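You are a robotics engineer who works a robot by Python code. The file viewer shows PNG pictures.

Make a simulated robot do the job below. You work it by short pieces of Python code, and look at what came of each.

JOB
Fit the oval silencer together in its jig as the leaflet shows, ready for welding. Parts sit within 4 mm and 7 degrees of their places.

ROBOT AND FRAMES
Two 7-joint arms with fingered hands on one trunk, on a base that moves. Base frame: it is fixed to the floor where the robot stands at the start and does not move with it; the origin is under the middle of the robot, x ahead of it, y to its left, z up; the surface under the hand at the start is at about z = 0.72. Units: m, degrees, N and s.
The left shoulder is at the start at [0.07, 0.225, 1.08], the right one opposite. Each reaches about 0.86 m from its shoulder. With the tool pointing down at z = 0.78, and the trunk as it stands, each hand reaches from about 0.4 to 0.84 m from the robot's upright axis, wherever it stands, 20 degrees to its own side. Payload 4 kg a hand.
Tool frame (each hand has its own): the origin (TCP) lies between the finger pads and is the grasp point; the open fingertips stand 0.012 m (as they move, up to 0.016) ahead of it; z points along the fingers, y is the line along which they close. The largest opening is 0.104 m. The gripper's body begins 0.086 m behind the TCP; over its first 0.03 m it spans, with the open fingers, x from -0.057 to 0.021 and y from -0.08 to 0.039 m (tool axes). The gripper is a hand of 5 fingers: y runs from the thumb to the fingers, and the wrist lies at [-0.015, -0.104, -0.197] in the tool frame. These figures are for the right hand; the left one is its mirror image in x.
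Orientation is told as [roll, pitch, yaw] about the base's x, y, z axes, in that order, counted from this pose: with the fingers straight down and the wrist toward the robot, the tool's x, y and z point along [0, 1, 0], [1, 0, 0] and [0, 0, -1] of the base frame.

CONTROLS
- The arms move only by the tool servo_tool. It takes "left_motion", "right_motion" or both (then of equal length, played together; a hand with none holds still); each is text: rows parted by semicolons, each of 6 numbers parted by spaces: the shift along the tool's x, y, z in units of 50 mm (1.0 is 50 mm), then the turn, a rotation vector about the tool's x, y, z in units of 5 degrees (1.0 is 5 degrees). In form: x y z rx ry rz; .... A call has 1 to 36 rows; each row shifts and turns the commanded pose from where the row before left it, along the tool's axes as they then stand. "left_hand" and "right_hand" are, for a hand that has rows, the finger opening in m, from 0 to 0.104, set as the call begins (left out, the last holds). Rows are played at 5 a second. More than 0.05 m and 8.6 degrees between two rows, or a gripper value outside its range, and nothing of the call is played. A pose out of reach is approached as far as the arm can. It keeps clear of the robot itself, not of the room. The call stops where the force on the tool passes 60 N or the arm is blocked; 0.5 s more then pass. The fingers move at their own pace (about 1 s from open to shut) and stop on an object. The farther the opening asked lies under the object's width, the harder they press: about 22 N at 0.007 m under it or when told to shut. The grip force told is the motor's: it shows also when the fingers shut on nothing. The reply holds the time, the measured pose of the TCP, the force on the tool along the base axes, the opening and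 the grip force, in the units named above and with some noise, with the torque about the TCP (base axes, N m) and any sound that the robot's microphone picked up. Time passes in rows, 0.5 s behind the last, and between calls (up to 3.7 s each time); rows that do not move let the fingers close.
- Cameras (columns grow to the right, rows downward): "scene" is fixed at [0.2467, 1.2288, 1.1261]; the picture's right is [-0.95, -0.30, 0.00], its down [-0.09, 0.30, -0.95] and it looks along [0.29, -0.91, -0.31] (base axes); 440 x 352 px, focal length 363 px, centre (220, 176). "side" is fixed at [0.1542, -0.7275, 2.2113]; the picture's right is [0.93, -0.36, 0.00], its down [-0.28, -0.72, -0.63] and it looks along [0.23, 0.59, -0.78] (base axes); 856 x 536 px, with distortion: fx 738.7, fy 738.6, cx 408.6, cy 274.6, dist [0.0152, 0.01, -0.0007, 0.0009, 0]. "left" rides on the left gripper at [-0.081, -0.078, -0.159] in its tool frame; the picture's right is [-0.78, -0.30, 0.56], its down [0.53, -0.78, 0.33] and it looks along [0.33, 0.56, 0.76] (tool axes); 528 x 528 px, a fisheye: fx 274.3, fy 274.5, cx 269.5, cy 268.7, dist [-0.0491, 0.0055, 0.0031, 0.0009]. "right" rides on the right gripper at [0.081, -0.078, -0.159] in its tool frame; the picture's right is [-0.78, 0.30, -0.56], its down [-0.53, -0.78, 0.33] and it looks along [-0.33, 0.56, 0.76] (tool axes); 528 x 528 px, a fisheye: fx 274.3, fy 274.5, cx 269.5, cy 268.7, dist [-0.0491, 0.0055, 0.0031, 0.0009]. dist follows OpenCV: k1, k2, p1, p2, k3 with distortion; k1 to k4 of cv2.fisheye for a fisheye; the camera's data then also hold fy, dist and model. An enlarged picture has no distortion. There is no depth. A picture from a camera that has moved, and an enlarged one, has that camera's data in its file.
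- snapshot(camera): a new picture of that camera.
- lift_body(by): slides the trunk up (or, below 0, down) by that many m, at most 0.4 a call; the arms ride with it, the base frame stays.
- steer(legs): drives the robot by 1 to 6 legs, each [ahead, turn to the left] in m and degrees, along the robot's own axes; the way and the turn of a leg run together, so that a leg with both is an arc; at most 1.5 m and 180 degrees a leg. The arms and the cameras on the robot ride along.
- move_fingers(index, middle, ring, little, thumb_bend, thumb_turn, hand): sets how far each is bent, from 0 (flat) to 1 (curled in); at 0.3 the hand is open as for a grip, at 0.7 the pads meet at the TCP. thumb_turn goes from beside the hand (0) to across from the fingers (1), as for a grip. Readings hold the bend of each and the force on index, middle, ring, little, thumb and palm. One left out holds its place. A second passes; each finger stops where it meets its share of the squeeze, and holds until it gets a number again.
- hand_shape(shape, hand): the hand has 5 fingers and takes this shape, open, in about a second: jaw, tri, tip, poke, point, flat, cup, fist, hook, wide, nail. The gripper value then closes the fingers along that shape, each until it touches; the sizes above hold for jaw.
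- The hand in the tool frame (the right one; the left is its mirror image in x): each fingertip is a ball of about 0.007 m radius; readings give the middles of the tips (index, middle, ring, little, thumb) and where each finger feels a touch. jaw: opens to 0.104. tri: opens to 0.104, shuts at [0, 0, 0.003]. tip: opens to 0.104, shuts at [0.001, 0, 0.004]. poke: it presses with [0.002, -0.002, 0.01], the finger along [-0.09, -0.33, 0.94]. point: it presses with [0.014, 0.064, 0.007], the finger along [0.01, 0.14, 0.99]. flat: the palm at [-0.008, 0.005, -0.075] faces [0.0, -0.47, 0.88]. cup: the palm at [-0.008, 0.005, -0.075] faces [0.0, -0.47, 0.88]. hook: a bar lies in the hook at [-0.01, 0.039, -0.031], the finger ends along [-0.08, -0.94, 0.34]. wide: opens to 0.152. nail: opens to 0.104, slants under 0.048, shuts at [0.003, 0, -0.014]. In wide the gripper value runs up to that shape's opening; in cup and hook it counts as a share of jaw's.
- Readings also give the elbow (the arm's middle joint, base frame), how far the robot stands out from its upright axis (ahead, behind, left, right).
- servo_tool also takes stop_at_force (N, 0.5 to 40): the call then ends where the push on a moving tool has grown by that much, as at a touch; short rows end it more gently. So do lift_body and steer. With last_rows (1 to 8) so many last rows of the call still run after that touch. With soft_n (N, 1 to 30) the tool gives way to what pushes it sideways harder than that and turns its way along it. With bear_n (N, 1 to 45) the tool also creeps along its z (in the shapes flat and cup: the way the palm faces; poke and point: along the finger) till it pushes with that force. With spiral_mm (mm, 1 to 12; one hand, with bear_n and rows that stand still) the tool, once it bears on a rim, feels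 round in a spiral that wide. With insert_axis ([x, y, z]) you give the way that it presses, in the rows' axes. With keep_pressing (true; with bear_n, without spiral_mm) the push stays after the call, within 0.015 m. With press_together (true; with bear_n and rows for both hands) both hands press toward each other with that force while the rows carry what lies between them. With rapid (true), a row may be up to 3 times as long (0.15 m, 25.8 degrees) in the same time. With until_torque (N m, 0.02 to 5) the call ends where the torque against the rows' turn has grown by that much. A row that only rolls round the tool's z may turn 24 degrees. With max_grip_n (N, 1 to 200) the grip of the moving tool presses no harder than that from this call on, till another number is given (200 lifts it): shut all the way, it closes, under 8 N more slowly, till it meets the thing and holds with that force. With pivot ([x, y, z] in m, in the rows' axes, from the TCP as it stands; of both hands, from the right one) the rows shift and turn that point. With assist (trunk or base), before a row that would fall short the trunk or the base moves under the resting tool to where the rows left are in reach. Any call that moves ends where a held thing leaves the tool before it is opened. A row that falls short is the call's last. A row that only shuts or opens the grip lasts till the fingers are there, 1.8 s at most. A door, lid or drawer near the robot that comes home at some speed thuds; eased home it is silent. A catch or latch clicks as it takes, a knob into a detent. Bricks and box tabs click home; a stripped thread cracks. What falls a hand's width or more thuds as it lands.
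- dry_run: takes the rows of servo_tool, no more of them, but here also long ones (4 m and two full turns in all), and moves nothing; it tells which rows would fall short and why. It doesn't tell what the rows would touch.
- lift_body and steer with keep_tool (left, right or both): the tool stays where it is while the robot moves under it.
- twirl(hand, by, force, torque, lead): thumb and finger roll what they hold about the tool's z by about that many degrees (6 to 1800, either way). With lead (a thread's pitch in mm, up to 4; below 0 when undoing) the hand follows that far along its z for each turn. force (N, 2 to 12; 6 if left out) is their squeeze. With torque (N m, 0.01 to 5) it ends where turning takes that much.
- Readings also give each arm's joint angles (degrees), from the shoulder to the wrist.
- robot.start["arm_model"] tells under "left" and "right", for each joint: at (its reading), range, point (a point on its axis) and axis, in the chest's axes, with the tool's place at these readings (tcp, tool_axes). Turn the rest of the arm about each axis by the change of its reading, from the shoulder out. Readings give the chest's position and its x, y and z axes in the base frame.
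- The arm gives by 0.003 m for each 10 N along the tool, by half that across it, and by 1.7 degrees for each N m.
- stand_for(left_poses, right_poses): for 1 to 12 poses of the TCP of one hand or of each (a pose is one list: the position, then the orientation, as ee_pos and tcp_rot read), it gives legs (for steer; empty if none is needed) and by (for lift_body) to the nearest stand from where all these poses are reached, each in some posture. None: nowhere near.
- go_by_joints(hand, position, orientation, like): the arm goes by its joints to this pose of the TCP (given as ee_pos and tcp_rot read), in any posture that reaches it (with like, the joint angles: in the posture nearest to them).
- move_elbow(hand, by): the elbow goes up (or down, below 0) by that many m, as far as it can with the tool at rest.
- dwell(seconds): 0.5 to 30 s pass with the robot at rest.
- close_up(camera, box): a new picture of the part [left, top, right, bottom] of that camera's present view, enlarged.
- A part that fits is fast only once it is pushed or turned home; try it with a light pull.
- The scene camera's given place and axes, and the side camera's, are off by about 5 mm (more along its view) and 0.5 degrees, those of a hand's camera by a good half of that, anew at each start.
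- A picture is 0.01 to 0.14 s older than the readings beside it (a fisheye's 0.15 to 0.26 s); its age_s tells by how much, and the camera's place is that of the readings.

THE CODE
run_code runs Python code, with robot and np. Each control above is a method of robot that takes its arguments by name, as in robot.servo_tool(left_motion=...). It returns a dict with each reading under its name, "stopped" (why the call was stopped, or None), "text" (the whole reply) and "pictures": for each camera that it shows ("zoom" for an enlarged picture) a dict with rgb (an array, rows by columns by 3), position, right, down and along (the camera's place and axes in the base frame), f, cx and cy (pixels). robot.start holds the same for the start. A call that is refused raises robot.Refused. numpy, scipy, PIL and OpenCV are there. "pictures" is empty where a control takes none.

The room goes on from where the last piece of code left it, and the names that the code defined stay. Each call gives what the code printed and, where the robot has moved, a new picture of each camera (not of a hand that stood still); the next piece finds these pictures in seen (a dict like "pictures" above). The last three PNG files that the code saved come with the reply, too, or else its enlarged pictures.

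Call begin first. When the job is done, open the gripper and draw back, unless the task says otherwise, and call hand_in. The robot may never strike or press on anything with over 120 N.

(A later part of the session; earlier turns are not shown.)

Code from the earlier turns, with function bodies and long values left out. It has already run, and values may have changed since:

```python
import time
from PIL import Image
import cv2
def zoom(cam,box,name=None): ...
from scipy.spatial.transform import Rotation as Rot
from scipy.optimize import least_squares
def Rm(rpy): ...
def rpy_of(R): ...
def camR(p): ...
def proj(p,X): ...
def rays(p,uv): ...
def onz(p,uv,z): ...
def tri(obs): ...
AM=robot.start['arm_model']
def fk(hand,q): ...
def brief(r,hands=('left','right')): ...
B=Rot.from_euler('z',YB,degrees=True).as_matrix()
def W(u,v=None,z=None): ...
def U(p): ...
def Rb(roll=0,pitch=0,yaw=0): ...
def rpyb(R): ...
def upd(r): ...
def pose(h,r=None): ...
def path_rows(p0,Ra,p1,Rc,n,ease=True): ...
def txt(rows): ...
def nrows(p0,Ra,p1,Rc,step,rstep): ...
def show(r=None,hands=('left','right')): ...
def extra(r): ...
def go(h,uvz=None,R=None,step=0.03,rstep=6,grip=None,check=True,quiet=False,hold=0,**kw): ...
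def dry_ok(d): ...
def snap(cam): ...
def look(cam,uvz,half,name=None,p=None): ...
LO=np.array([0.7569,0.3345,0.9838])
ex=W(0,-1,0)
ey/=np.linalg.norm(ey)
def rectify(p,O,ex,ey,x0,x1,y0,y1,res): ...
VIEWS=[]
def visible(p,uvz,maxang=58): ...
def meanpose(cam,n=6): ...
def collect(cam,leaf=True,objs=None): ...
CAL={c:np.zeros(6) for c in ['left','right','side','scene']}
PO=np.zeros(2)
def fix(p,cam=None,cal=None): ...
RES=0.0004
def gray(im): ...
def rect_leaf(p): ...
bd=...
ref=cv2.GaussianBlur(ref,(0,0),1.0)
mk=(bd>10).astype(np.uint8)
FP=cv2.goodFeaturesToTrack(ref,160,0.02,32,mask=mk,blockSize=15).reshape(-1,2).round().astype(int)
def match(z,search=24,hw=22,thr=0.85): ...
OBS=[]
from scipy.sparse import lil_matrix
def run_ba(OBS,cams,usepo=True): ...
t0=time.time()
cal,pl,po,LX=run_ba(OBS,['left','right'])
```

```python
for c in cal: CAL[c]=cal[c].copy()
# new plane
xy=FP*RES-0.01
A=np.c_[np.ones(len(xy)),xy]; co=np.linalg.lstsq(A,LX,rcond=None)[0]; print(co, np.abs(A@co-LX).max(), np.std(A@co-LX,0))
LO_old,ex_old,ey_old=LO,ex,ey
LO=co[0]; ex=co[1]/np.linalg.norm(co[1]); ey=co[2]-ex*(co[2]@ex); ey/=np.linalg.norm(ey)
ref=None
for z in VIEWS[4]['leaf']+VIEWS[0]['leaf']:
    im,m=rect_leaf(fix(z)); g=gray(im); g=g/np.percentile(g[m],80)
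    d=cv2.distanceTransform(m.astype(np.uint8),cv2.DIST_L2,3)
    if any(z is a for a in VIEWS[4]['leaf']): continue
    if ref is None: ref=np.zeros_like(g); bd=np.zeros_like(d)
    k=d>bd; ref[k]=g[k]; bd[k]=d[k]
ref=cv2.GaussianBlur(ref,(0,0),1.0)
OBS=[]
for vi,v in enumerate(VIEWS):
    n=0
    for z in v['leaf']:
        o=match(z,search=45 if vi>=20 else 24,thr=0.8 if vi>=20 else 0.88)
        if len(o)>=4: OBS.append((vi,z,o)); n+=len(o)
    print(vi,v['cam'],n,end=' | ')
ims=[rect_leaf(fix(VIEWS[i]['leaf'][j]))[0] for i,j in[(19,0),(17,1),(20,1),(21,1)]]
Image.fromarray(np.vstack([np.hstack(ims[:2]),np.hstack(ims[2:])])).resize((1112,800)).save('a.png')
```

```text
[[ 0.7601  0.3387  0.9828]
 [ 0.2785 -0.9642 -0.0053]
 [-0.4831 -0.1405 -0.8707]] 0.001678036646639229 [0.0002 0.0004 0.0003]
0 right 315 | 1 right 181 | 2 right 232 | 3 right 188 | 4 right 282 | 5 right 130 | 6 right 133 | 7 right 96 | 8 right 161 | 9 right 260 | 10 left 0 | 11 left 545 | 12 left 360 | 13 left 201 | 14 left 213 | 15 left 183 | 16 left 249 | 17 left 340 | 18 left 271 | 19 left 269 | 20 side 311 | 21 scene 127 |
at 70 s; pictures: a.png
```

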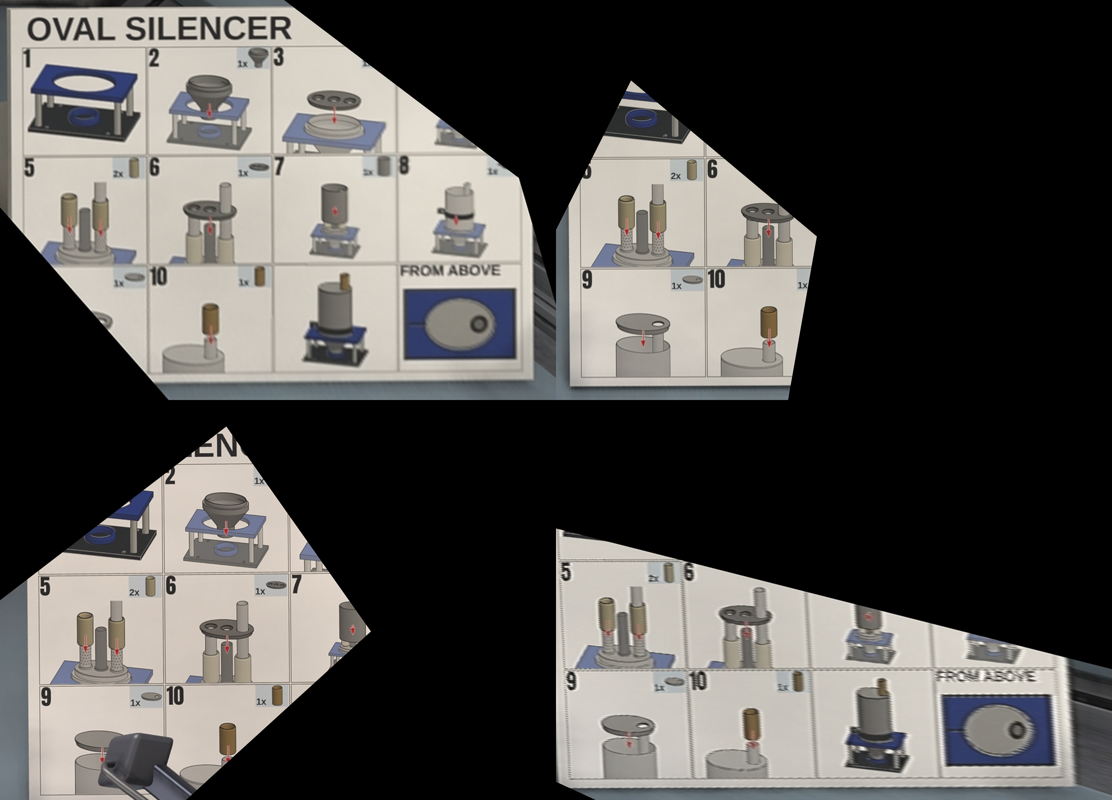

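```python
def free_ba(OBS):
    vis=sorted({o[0] for o in OBS}); vi2={v:i for i,v in enumerate(vis)}; xy0=FP*RES-0.01; n=len(FP); nv=len(vis)
    pre=[]
    for vi,z,o in OBS:
        q=fix(z); pre.append((vi2[vi],camR(q),np.array(q['position']),z['f'],np.array([z['cx'],z['cy']]),o[:,0].astype(int),o[:,1:]))
    def res(x):
        c=x[:6*nv].reshape(-1,6); xy=x[6*nv:-2].reshape(-1,2); X=LO+xy[:,:1]*ex+xy[:,1:]*ey; dR=Rot.from_rotvec(c[:,3:]).as_matrix(); out=[]
        for i,R,pos,f,cc,idx,uv in pre:
            Xc=((X[idx]-pos)@R.T-c[i,:3])@dR[i].T
            out.append((Xc[:,:2]/Xc[:,2:]*f+cc+x[-2:]-uv).ravel())
        out.append(((xy-xy0)*20).ravel()); out.append(x[-2:]*0.01)
        return np.concatenate(out)
    m=sum(2*len(p[5]) for p in pre)+2*n+2; Sp=lil_matrix((m,6*nv+2*n+2),dtype=int); k=0
    for i,R,pos,f,cc,idx,uv in pre:
        Sp[k:k+2*len(idx),6*i:6*i+6]=1; Sp[k:k+2*len(idx),-2:]=1
        for j,a in enumerate(idx): Sp[k+2*j:k+2*j+2,6*nv+2*a:6*nv+2*a+2]=1
        k+=2*len(idx)
    for j in range(2*n+2): Sp[k+j,6*nv+j]=1
    from scipy.optimize._numdiff import approx_derivative,group_columns
    Sp=Sp.tocsr(); grp=group_columns(Sp)
    x=np.r_[np.zeros(6*nv),xy0.ravel(),0,0]
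    for it in range(10):
        r_=res(x); J=approx_derivative(res,x,method='2-point',abs_step=1e-7,sparsity=(Sp,grp)); w=1/(1+(r_/0.5)**2) if it>1 else np.ones_like(r_)
        Jw=J.multiply(w[:,None]).tocsr(); x=x-np.linalg.solve((Jw.T@J).toarray(),Jw.T@r_)
    r_=res(x); k=0; per={}
    for (vi,z,o) in OBS:
        per.setdefault(vi,[]).append(r_[k:k+2*len(o)]); k+=2*len(o)
    c=x[:6*nv].reshape(-1,6); TR={}
    for vi in vis:
        q=fix(VIEWS[vi]['p'],VIEWS[vi]['cam']); R=camR(q); ci=c[vi2[vi]]
        TR[vi]=(q['position']+R.T@ci[:3],Rot.from_rotvec(ci[3:]).as_matrix()@R)
        print(vi,VIEWS[vi]['cam'],'mad px %.2f'%np.median(abs(np.concatenate(per[vi]))),'dpos(bench) mm',np.round(U(R.T@ci[:3])*1000,1),'drot(bench) deg',np.round(U(R.T@-ci[3:])*57.3,2))
    print('po',x[-2:])
    return TR,x[6*nv:-2].reshape(-1,2),x[-2:]
TR,LXY,po=free_ba(OBS)
```

```text
0 right mad px 0.05 dpos(bench) mm [-0.4  0.4 -0.2] drot(bench) deg [-0.01 -0.05 -0.02]
1 right mad px 0.10 dpos(bench) mm [-0.2  0.1 -1.1] drot(bench) deg [ 0.02 -0.12 -0.01]
2 right mad px 0.06 dpos(bench) mm [-1.6  0.8  1.5] drot(bench) deg [-0.06 -0.16 -0.08]
3 right mad px 0.07 dpos(bench) mm [-1.2 -0.1  0.5] drot(bench) deg [ 0.01 -0.19  0.01]
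4 right mad px 0.07 dpos(bench) mm [0.4 0.4 1.8] drot(bench) deg [-0.07  0.03 -0.02]
5 right mad px 0.09 dpos(bench) mm [-1.5  1.3  0.5] drot(bench) deg [-0.14 -0.18 -0.08]
6 right mad px 0.08 dpos(bench) mm [-1.   1.   1.4] drot(bench) deg [-0.   -0.04 -0.05]
7 right mad px 0.13 dpos(bench) mm [-2.3  0.4  1.4] drot(bench) deg [-0.02 -0.16  0.01]
8 right mad px 0.05 dpos(bench) mm [0.2 0.6 0.6] drot(bench) deg [-0.02 -0.03  0.01]
9 right mad px 0.06 dpos(bench) mm [-1.  -0.1  0.7] drot(bench) deg [-0.01 -0.13 -0.04]
11 left mad px 0.04 dpos(bench) mm [-0.8  0.3 -0.6] drot(bench) deg [-0.08 -0.18  0.09]
12 left mad px 0.06 dpos(bench) mm [-2.4  0.6 -0.6] drot(bench) deg [-0.08 -0.11  0.09]
13 left mad px 0.13 dpos(bench) mm [-0.6 -0.1  0.2] drot(bench) deg [-0.05 -0.1   0.03]
14 left mad px 0.09 dpos(bench) mm [-0.7 -0.4 -1.5] drot(bench) deg [-0.13 -0.24  0.2 ]
15 left mad px 0.16 dpos(bench) mm [-0.9  1.3  0.3] drot(bench) deg [-0.21 -0.1   0.03]
16 left mad px 0.11 dpos(bench) mm [-0.7  0.9 -0.2] drot(bench) deg [-0.12 -0.14 -0.  ]
17 left mad px 0.04 dpos(bench) mm [-1.  -1.6  0.5] drot(bench) deg [ 0.07 -0.08  0.08]
18 left mad px 0.06 dpos(bench) mm [-0.  -0.5  0.2] drot(bench) deg [-0.01 -0.11  0.15]
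19 left mad px 0.06 dpos(bench) mm [-1.1  0.9  0.1] drot(bench) deg [-0.11 -0.05 -0.06]
20 side mad px 0.13 dpos(bench) mm [-0.7 -0.5  2.2] drot(bench) deg [ 0.43 -0.31  0.05]
21 scene mad px 0.15 dpos(bench) mm [ -1.8 -11.3  -1.9] drot(bench) deg [-0.18 -0.3   0.03]
po [-0.2697 -0.2632]
at 70 s; pictures: none, as the robot has not moved
```

```python
PO=np.array([-0.27,-0.27])
def jac_cam(h,r):
    # returns list of (axis,point) in base frame for joints
    m=AM[h]; q=r[h+'_joint angles']; T=np.eye(4); out=[]
    C=np.array(r['chest axes']).T; cp=np.array(r['chest position'])
    for i in range(7):
        a=np.array(m['axis'][i]);a=a/np.linalg.norm(a);p=np.array(m['point'][i])
        out.append((C@T[:3,:3]@a,C@(T[:3,:3]@p+T[:3,3])+cp))
        R=Rot.from_rotvec(a*np.radians(q[i]-m['at'][i])).as_matrix()
        Ti=np.eye(4);Ti[:3,:3]=R;Ti[:3,3]=p-R@p;T=T@Ti
    return out
cams=['left','right','side','scene']
def fit_cal(usej,sj=0.002):
    pre=[]
    for vi,z,o in OBS:
        c=z['cam']; J=jac_cam(c,VIEWS[vi]['r']) if c in('left','right') else None
        pre.append((c,camR(z),np.array(z['position']),z['f'],np.array([z['cx'],z['cy']])+PO,o[:,0].astype(int),o[:,1:],J,vi))
    X0=LO+LXY[:,:1]*ex+LXY[:,1:]*ey; Xm=X0.mean(0)
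    def res(x,parts=False):
        cal={c:x[6*i:6*i+6] for i,c in enumerate(cams)}; X=Xm+x[24:27]+(1+x[30])*(X0-Xm)@Rot.from_rotvec(x[27:30]).as_matrix().T
        dq={'left':x[31:38],'right':x[38:45]}; out=[]
        for c,R,pos,f,cc,idx,uv,J,vi in pre:
            if J and usej:
                w=sum(a*d for (a,p_),d in zip(J,dq[c])); dp=sum(np.cross(a,pos-p_)*d for (a,p_),d in zip(J,dq[c]))
                pos=pos+dp; R=R@Rot.from_rotvec(w).as_matrix().T
            Xc=((X[idx]-pos)@R.T-cal[c][:3])@Rot.from_rotvec(cal[c][3:]).as_matrix().T
            out.append(((Xc[:,:2]/Xc[:,2:]*f+cc-uv)/f*1000).ravel())
        if parts: return out,X
        out.append(x[31:]/sj*8)
        for c in cams[:2]: out.append(cal[c]/np.r_[[0.003]*3,[0.005]*3]*8)
        return np.concatenate(out)
    s=least_squares(res,np.r_[np.concatenate([CAL[c] for c in cams]),np.zeros(21)],loss='soft_l1',f_scale=2,x_scale='jac')
    out,X=res(s.x,True); per={}
    for e,p_ in zip(out,pre): per.setdefault(p_[-1],[]).append(e.reshape(-1,2))
    print({vi:tuple(np.round(np.median(np.vstack(e),0),1).tolist()) for vi,e in per.items()})
    print('rms',np.sqrt(np.median(np.concatenate(out)**2)))
    for i,c in enumerate(cams): print(c,np.round(s.x[6*i:6*i+3]*1000,2),np.round(np.degrees(s.x[6*i+3:6*i+6]),3))
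    print('leaf',s.x[24:31],'dq',np.round(np.degrees(s.x[31:]),2))
    return s.x,X
x1,X1=fit_cal(False); x2,X2=fit_cal(True)
```

```text
{0: (-1.1, 0.0), 1: (-0.8, 0.8), 2: (0.6, 0.6), 3: (2.2, -0.0), 4: (-0.1, 0.0), 5: (-0.7, -0.0), 6: (-0.7, -0.3), 7: (-1.3, 1.4), 8: (0.0, -1.2), 9: (1.1, -0.2), 11: (-3.0, 0.3), 12: (1.9, 2.4), 13: (0.1, -0.0), 14: (-1.4, -0.1), 15: (0.5, -0.5), 16: (-0.7, 0.2), 17: (2.8, 0.0), 18: (-2.9, -2.1), 19: (5.9, -0.2), 20: (0.0, -0.0), 21: (0.1, -0.2)}
rms 0.6894774746696969
left [-3.53  0.09  0.77] [-0.066 -0.023  0.207]
right [ 0.04 -1.11  0.63] [-0.178 -0.064  0.113]
side [-1.75 -1.75 -0.96] [-0.495 -0.006  0.001]
scene [ 5.09 -3.48  8.33] [-0.164  0.208  0.376]
leaf [-0.0006 -0.0001  0.0002 -0.     -0.0003 -0.0005 -0.0011] dq [0. 0. 0. 0. 0. 0. 0. 0. 0. 0. 0. 0. 0. 0.]
{0: (-0.5, -0.0), 1: (-1.1, 0.4), 2: (0.2, 1.1), 3: (0.5, 0.4), 4: (-0.1, -0.0), 5: (0.4, -0.3), 6: (-0.9, -0.1), 7: (-1.0, 1.4), 8: (0.4, -1.0), 9: (0.8, -0.9), 11: (-1.0, -0.9), 12: (2.9, 1.9), 13: (-0.6, -0.0), 14: (0.3, 0.1), 15: (-1.9, 0.6), 16: (-0.3, -0.8), 17: (1.7, 0.9), 18: (-4.5, -1.6), 19: (2.5, 0.6), 20: (0.0, -0.0), 21: (0.1, -0.2)}
rms 0.7019697386830633
left [-1.67  0.77  0.95] [-0.212  0.108  0.18 ]
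right [-0.03 -0.29  1.21] [-0.175 -0.057  0.014]
side [-0.65 -1.66  2.55] [-0.481  0.06   0.032]
scene [ 6.97 -3.38 10.26] [-0.156  0.26   0.428]
leaf [-0.0018  0.0005 -0.0002 -0.      0.0003  0.0007 -0.0031] dq [-0.12 -0.03  0.14 -0.06 -0.01 -0.19  0.02 -0.01 -0.14  0.01  0.05 -0.02  0.11 -0.  ]
at 70 s; pictures: none, as the robot has not moved
```

```python
for i,c in enumerate(cams): CAL[c]=x1[6*i:6*i+6].copy()
X0=LO+LXY[:,:1]*ex+LXY[:,1:]*ey; Xm=X0.mean(0); Rl=Rot.from_rotvec(x1[27:30]).as_matrix()
def leafT(X): return Xm+x1[24:27]+(1+x1[30])*(X-Xm)@Rl.T
LPTS=X1.copy()
def with_pose(z,pos,R):
    q=dict(z); q['position']=pos; q['right'],q['down'],q['along']=R; q['cx']=z['cx']+PO[0]; q['cy']=z['cy']+PO[1]; return q
for vi,v in enumerate(VIEWS):
    v['fx']={}
    for k,z in v['obj'].items():
        if vi in TR and vi<20 and vi not in (18,19): v['fx'][k]=with_pose(z,leafT(TR[vi][0]),TR[vi][1]@Rl.T)
        else: v['fx'][k]=fix(z)
        v['fx'][k]['vi']=vi
def top(p,c,half,z=None,n=400):
    O=W(c[0],c[1],c[2] if z is None else z)
    return rectify(p,O,W(0,-1,0),W(-1,0,0),-half,half-1e-9,-half,half-1e-9,2*half/n)[0][:n,:n]
def sheet(ims,cols,name='a.png',labels=None,size=None):
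    if size: ims=[cv2.resize(np.ascontiguousarray(i),(int(size*i.shape[1]/i.shape[0]),size),interpolation=cv2.INTER_AREA) for i in ims]
    h=max(i.shape[0] for i in ims);w=max(i.shape[1] for i in ims); rows=(len(ims)+cols-1)//cols
    S=np.zeros((rows*h,cols*w,3),np.uint8)
    for k,i in enumerate(ims):
        y,x=(k//cols)*h,(k%cols)*w; S[y:y+i.shape[0],x:x+i.shape[1]]=i
        if labels: cv2.putText(S,str(labels[k]),(x+4,y+18),cv2.FONT_HERSHEY_SIMPLEX,0.6,(255,255,0),2)
    Image.fromarray(S).save(name)
def views_of(k): return [v['fx'][k] for v in VIEWS if k in v.get('fx',{})]
for k,nm in [('jig','a.png'),('cone','b.png'),('tubes','c.png')]:
    L=views_of(k); sheet([cv2.resize(p['rgb'],(300,300),interpolation=cv2.INTER_AREA) for p in L],5,nm,[p['vi'] for p in L])
```

```text
at 70 s; pictures: a.png, b.png, c.png
```

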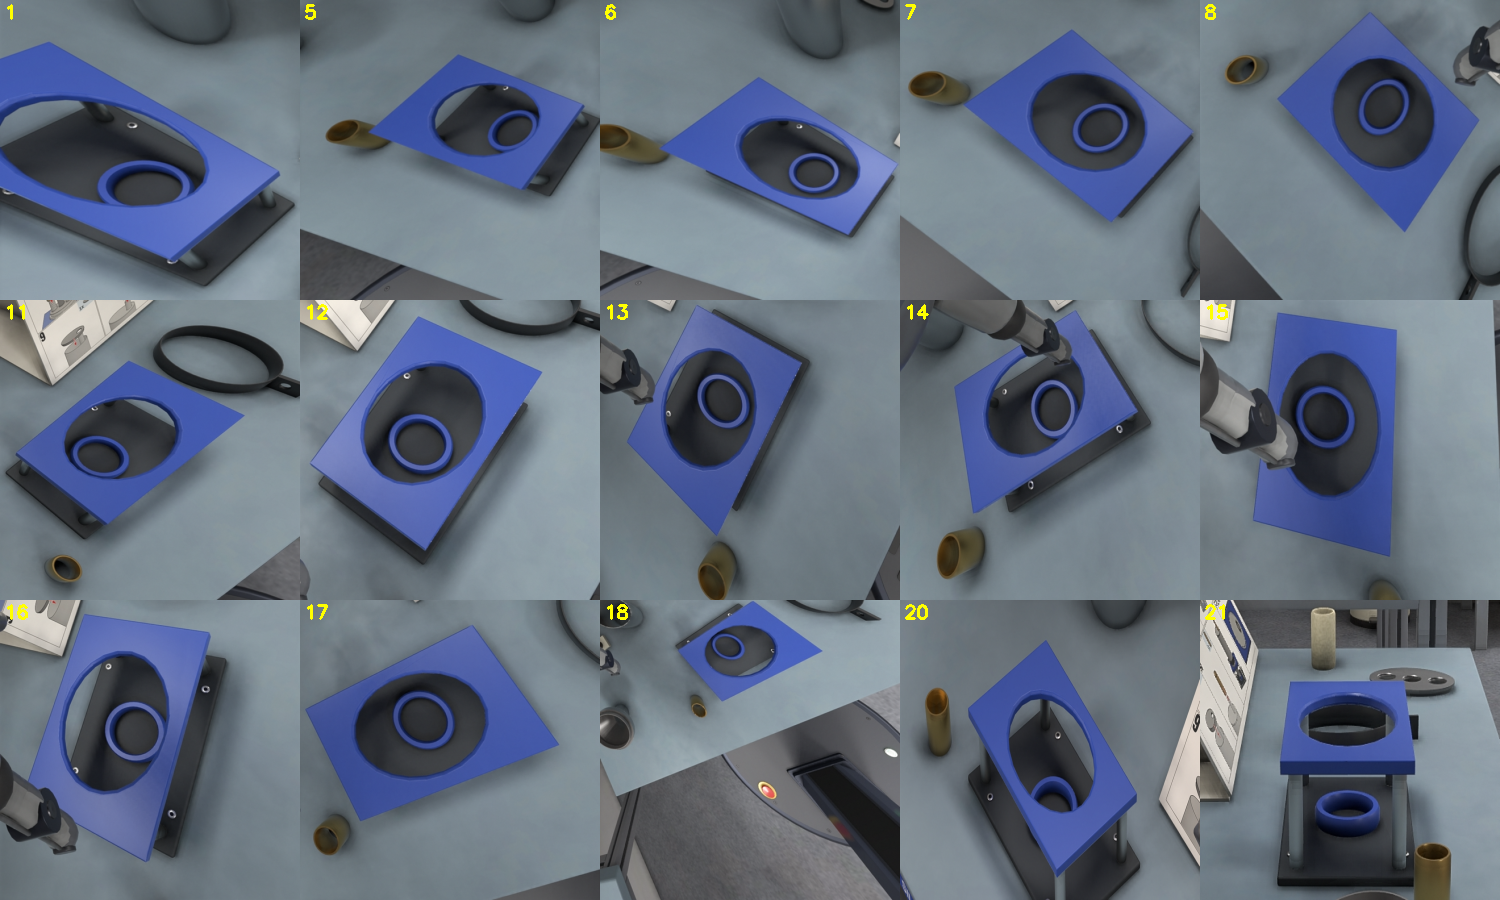

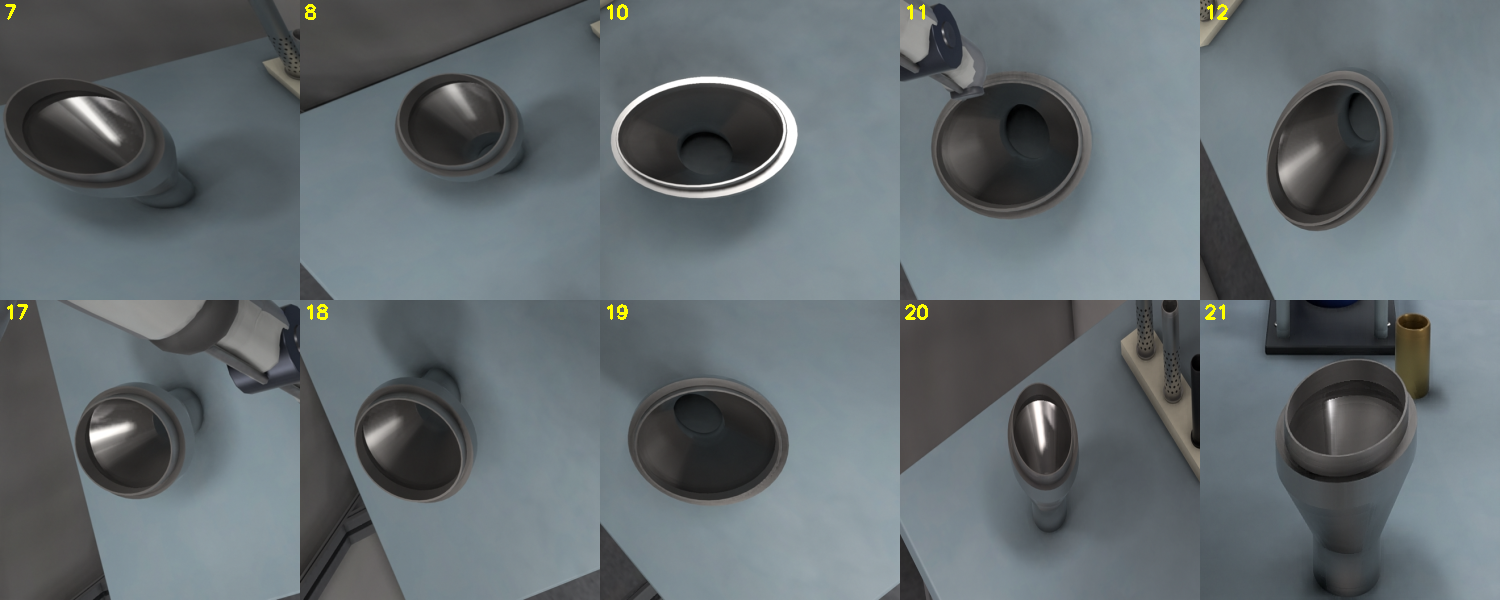

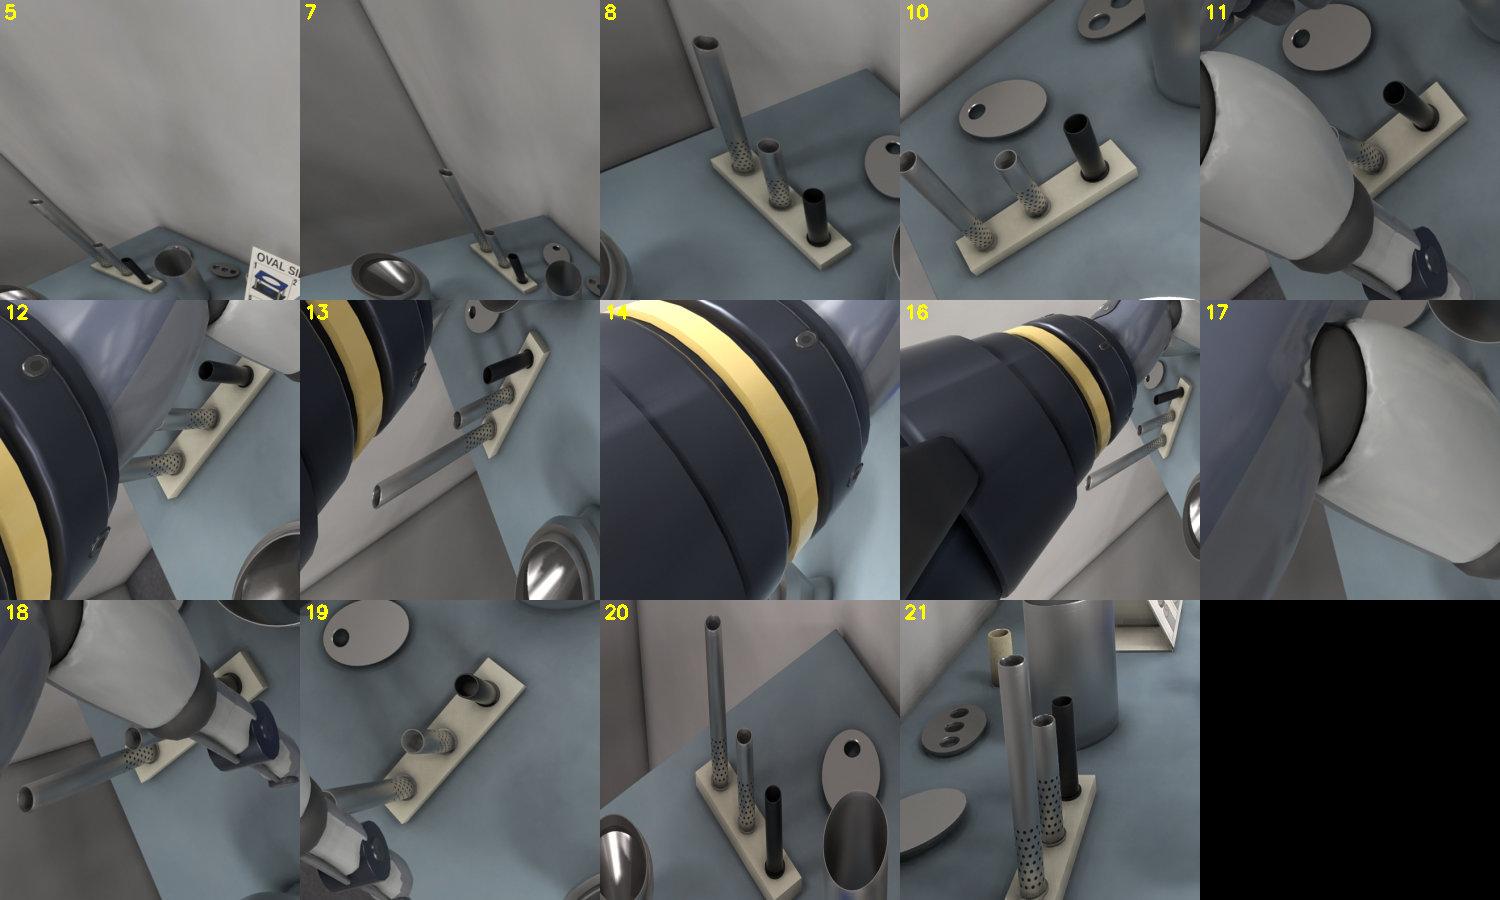

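```python
from scipy.ndimage import map_coordinates
def pj(p,X):  # bench coords, pinhole zoom pictures
    if '_R' not in p: p['_R']=camR(p)@B; p['_o']=U(p['position'])
    if p.get('dist') is not None: return proj(p,W(X))
    Xc=(np.atleast_2d(X)-p['_o'])@p['_R'].T
    return Xc[:,:2]/Xc[:,2:]*p['f']+[p['cx'],p['cy']]
def cpos(p): return U(p['position'])
def face_axes(p,c):
    d=np.array(c)-cpos(p); d/=np.linalg.norm(d); e1=np.cross(d,[0,0,1.]); e1/=np.linalg.norm(e1); return e1,np.cross(d,e1)
def face(p,c,half,n=500,curves=None,col=(255,0,0),gain=1.0):
    e1,e2=face_axes(p,c); im=rectify(p,W(c),W(e1),W(e2),-half,half-1e-9,-half,half-1e-9,2*half/n)[0][:n,:n].copy()
    if gain!=1: im=(255*(im/255.)**(1/gain)).astype(np.uint8)
    if curves:
        o=cpos(p); nrm=np.cross(e1,e2)
        for C in curves:
            D=C-o; X=o+D*(((np.array(c)-o)@nrm)/(D@nrm))[:,None]-c
            for x,y in zip((X@e1+half)/(2*half)*n,(X@e2+half)/(2*half)*n):
                if 0<=x<n-1 and 0<=y<n-1: im[int(round(y)),int(round(x))]=col; im[int(round(y)),int(round(x))-1]=col
    return im
def unface(p,c,half,xy,n=500):
    e1,e2=face_axes(p,c); X=np.array(c)+e1*(xy[0]/n*2-1)*half+e2*(xy[1]/n*2-1)*half
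    return pj(p,X)[0]
def trib(obs):
    X,e=tri(obs); return U(X),e
def Rz(a): return Rot.from_euler('z',a,degrees=True).as_matrix()
def ell(c,a,b=None,yaw=0,n=72,R=None,t0=0,t1=360):
    b=a if b is None else b; t=np.radians(np.linspace(t0,t1,n,endpoint=False)+0.5*(t1-t0)/n)
    P=np.c_[a*np.cos(t),b*np.sin(t),0*t]
    return np.array(c)+P@(Rz(yaw) if R is None else R).T
def seg(a,b,n=20,m=0.08): 
    t=np.linspace(m,1-m,n)[:,None]; return np.array(a)*(1-t)+np.array(b)*t
def sil(p,a,b,r,n=20,m=0.0):
    a=np.array(a,float);b=np.array(b,float);ax=(b-a)/np.linalg.norm(b-a); d=cpos(p)-a; d-=ax*(d@ax); D=np.linalg.norm(d); d/=D; s=np.cross(ax,d)
    k=r/D; return [seg(a+r*(k*d+sg*np.sqrt(1-k*k)*s),b+r*(k*d+sg*np.sqrt(1-k*k)*s),n,m) for sg in(1,-1)]
def smooth(p):
    if '_s' not in p: p['_s']=cv2.GaussianBlur(np.sqrt(p['rgb'].astype(np.float32)/255)*255,(0,0),0.9)
    return p['_s']
def find_edges(p,C,s_m,minG=2.0):
    uv=pj(p,C); t=np.gradient(uv,axis=0); t/=np.linalg.norm(t,axis=1,keepdims=True)+1e-9; nn=np.c_[-t[:,1],t[:,0]]
    dep=((C-p['_o'])@p['_R'][2]); mpp=np.median(dep)/p['f']; s=max(s_m/mpp,2.0)
    k=np.arange(-s-1,s+1.01,0.25); im=smooth(p); prof=0
    for off in(-1.5,0,1.5):
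        xs=uv[:,:1]+nn[:,:1]*k+t[:,:1]*off; ys=uv[:,1:]+nn[:,1:]*k+t[:,1:]*off
        prof=prof+np.stack([map_coordinates(im[...,ch],[ys,xs],order=1,mode='nearest') for ch in range(3)],-1)/3
    G=np.linalg.norm(prof[:,4:]-prof[:,:-4],axis=-1); kk=k[2:-2]
    G=cv2.GaussianBlur(G.astype(np.float32),(7,1),1.5)
    pk=np.zeros_like(G,bool); pk[:,1:-1]=(G[:,1:-1]>=G[:,:-2])&(G[:,1:-1]>G[:,2:])
    sc=np.where(pk,G*np.exp(-0.5*(kk/(0.7*s))**2),0); j=sc.argmax(1); i=np.arange(len(uv))
    H,Wd=im.shape[:2]
    ok=(sc[i,j]>0)&(G[i,j]>minG)&(uv[:,0]>s)&(uv[:,0]<Wd-s-1)&(uv[:,1]>s)&(uv[:,1]<H-s-1)
    return uv+nn*kk[j][:,None],nn,ok,mpp
def efit(model,x0,pics,free=None,sched=(0.003,0.002,0.001,0.0007),verbose=True,prior=None,minG=3.0,fs=0.2):
    x=dict(x0); free=free or list(x)
    for s in sched:
        E=[[find_edges(p,C,s,minG) for C in model(x,p)] for p in pics]
        def res(v,parts=False):
            y=dict(x); y.update(zip(free,v)); out=[]
            for p,Ep in zip(pics,E):
                o=[]
                for C,(e,nn,ok,mpp) in zip(model(y,p),Ep): o.append((((pj(p,C)-e)*nn).sum(1)*mpp*1000)[ok])
                out.append(np.concatenate(o) if o else np.zeros(0))
            if parts: return out
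            if prior: out.append(np.array([(y[k]-m)/sd*0.2 for k,(m,sd) in prior.items()]))
            return np.concatenate(out)
        so=least_squares(res,[x[k] for k in free],loss='cauchy',f_scale=max(fs,s*1000/5),x_scale='jac'); x.update(zip(free,so.x))
    if verbose:
        print({k:round(float(x[k]),4) for k in free},'| mad mm',[(round(float(np.median(abs(o))),2),len(o)) if len(o) else None for o in res(so.x,True)])
    return x
def V(k,ids): return [VIEWS[i]['fx'][k] for i in ids]
def overlay(model,x,pics,c,half,name='a.png',n=500,cols=3,gain=1.0):
    sheet([face(p,c,half,n,model(x,p) if model else None,gain=gain) for p in pics],cols,name,[p.get('vi',p.get('cam')) for p in pics])
J=lambda i:VIEWS[i]['fx']['jig']
s_=528/300
print(trib([(J(17),np.array((7,108))*s_),(J(12),np.array((11,165))*s_),(J(8),np.array((170,12))*s_)]))
print(trib([(J(17),np.array((259,144))*s_),(J(12),np.array((242,72))*s_),(J(8),np.array((204,232))*s_)]))
print(trib([(J(17),np.array((172,25))*s_),(J(12),np.array((118,17))*s_),(J(8),np.array((278,121))*s_)]))
print(trib([(J(17),np.array((60,220))*s_),(J(12),np.array((126,248))*s_),(J(8),np.array((78,99))*s_)]))
print(trib([(J(17),np.array((124,119))*s_),(J(12),np.array((121,142))*s_),(J(8),np.array((184,107))*s_)]))
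```

```text
(array([0.6149, 0.271 , 0.8006]), [0.3, 0.5, 0.4])
(array([0.5028, 0.0906, 0.8078]), [0.3, 0.1, 0.4])
(array([0.6139, 0.0912, 0.808 ]), [0.5, 0.5, 1.0])
(array([0.5032, 0.2697, 0.81  ]), [0.5, 0.5, 0.3])
(array([0.5577, 0.1795, 0.7359]), [0.4, 0.1, 0.5])
at 70 s; pictures: none, as the robot has not moved
```

```python
def m_jig(x,p):
    c=np.array([x['u'],x['v'],x['z']]); R=Rz(x['yaw']); a,b=x['hu'],x['hv']
    K=[c+R@np.array(k) for k in[(a,b,0),(a,-b,0),(-a,-b,0),(-a,b,0)]]
    return [seg(K[i],K[(i+1)%4],30) for i in range(4)]+[ell(c,x['b'],x['a'],x['yaw'])]
x=dict(u=0.5585,v=0.1805,z=0.809,yaw=0,hu=0.056,hv=0.09,a=0.059,b=0.043)
pics=V('jig',[7,8,12,16,17,20])
xj=efit(m_jig,x,pics)
overlay(m_jig,xj,pics[:5]+V('jig',[21]),(0.5585,0.1805,0.79),0.1)
def m_ring(x,p): return [ell((x['u'],x['v'],x['z']),x['r1']),ell((x['u'],x['v'],x['z']),x['r2'])]
xr=efit(m_ring,dict(u=0.5577,v=0.1795,z=0.736,r1=0.022,r2=0.028),V('jig',[7,8,12,13,17]))
overlay(m_ring,xr,V('jig',[7,8,12,13,17,21]),(0.5585,0.1805,0.736),0.04,'b.png',400)
```

```text
{'u': 0.5586, 'v': 0.1809, 'z': 0.8084, 'yaw': 0.0654, 'hu': 0.0563, 'hv': 0.0903, 'a': 0.0591, 'b': 0.0434} | mad mm [(0.13, 190), (0.15, 192), (0.13, 192), (0.14, 167), (0.13, 189), (0.43, 179)]
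{'u': 0.5586, 'v': 0.1808, 'z': 0.7409, 'r1': 0.0238, 'r2': 0.0287} | mad mm [(0.01, 144), (0.18, 141), (0.14, 144), (0.01, 144), (0.14, 135)]
at 70 s; pictures: a.png, b.png
```

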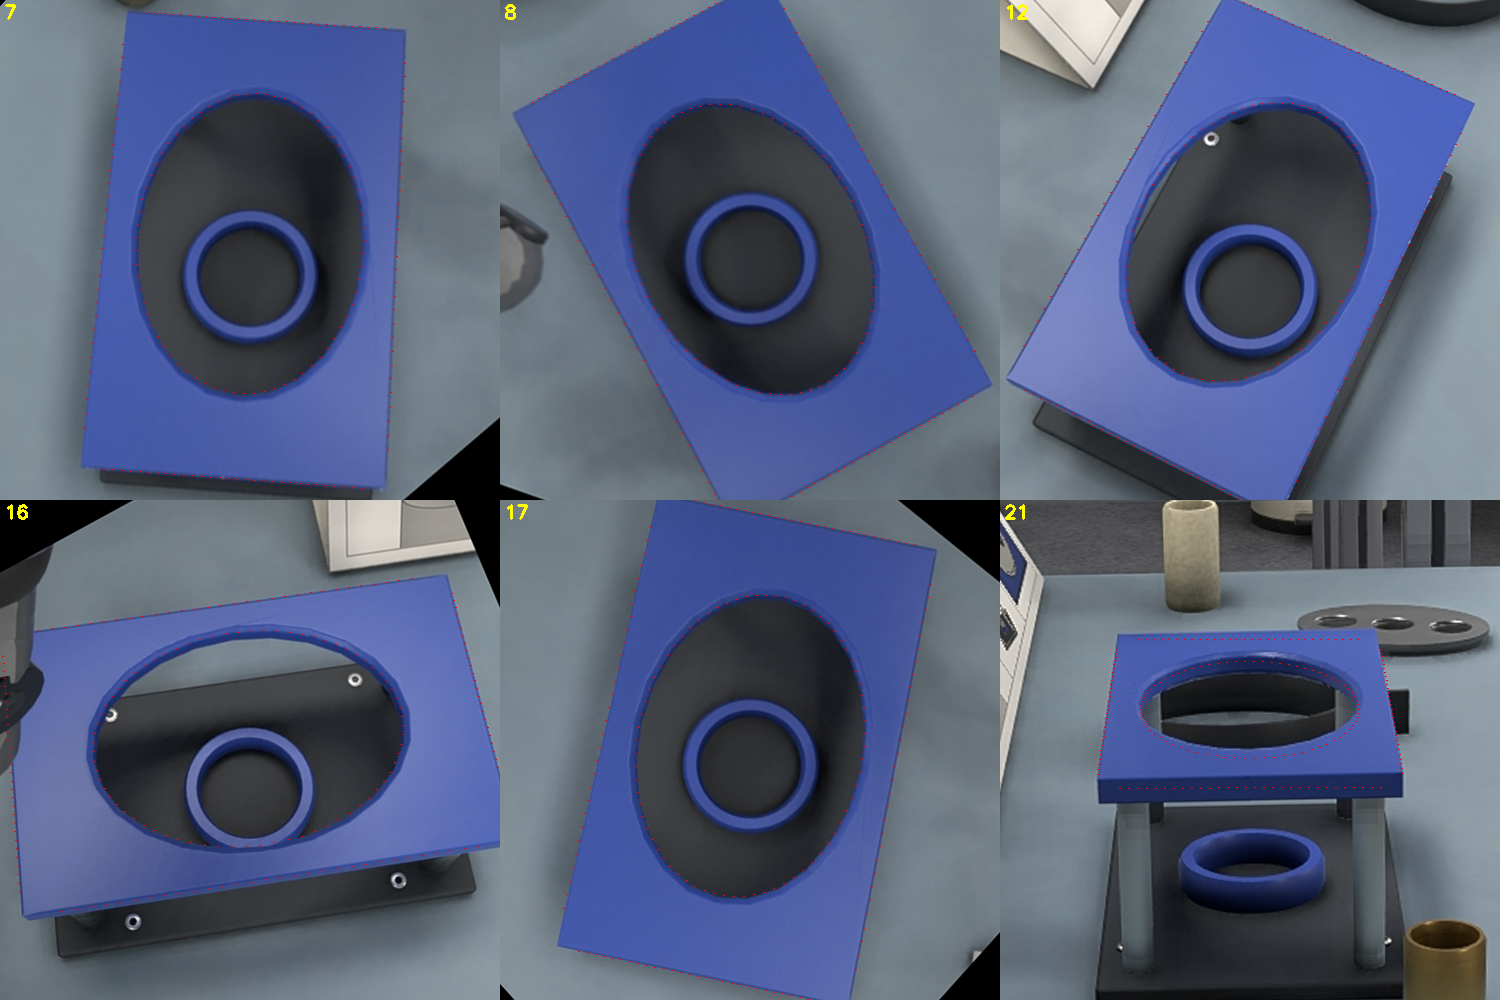

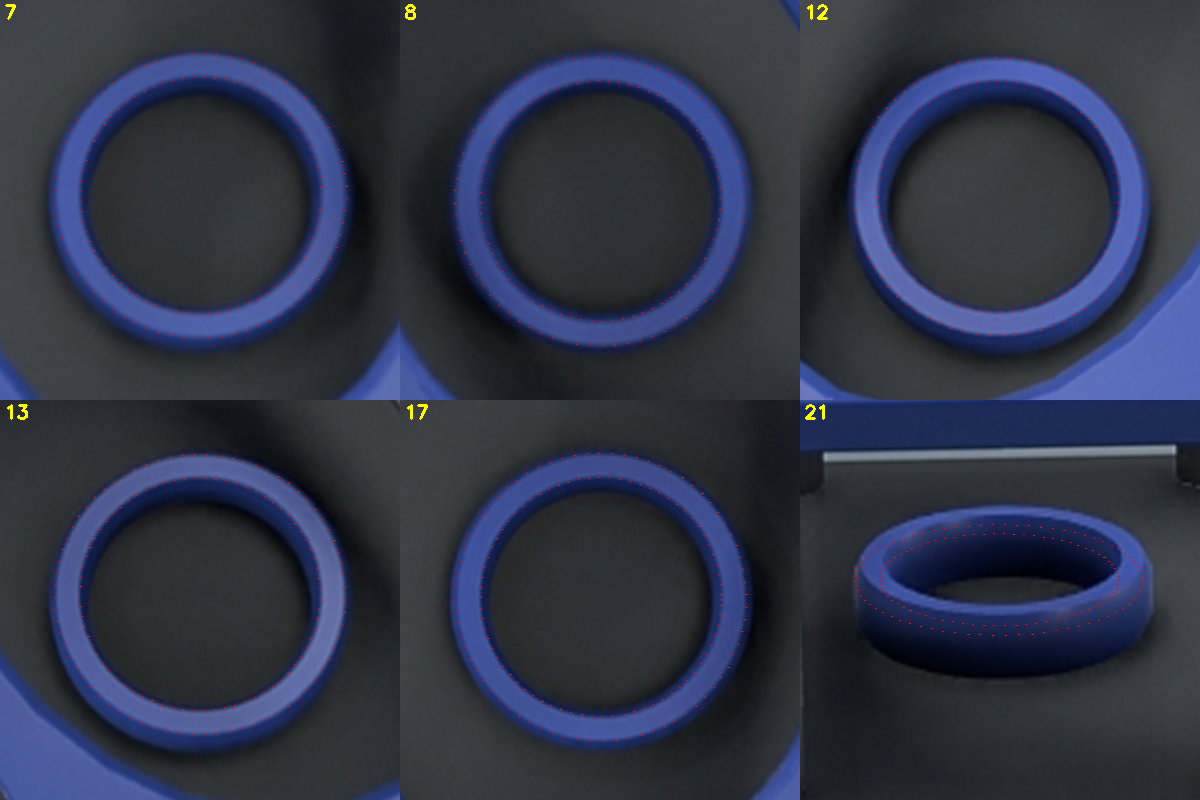

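```python
overlay(None,None,V('cone',[7,8,10,19,20,21]),(0.55,0.52,0.78),0.075,'a.png',gain=1.4)
overlay(None,None,V('tubes',[8,10,19,20,21,13]),(0.75,0.53,0.81),0.125,'b.png',gain=1.4)
overlay(None,None,V('shell',[6,8,11,19,20,21]),(0.773,0.322,0.8),0.1,'c.png',gain=1.4)
```

```text
at 70 s; pictures: a.png, b.png, c.png
```

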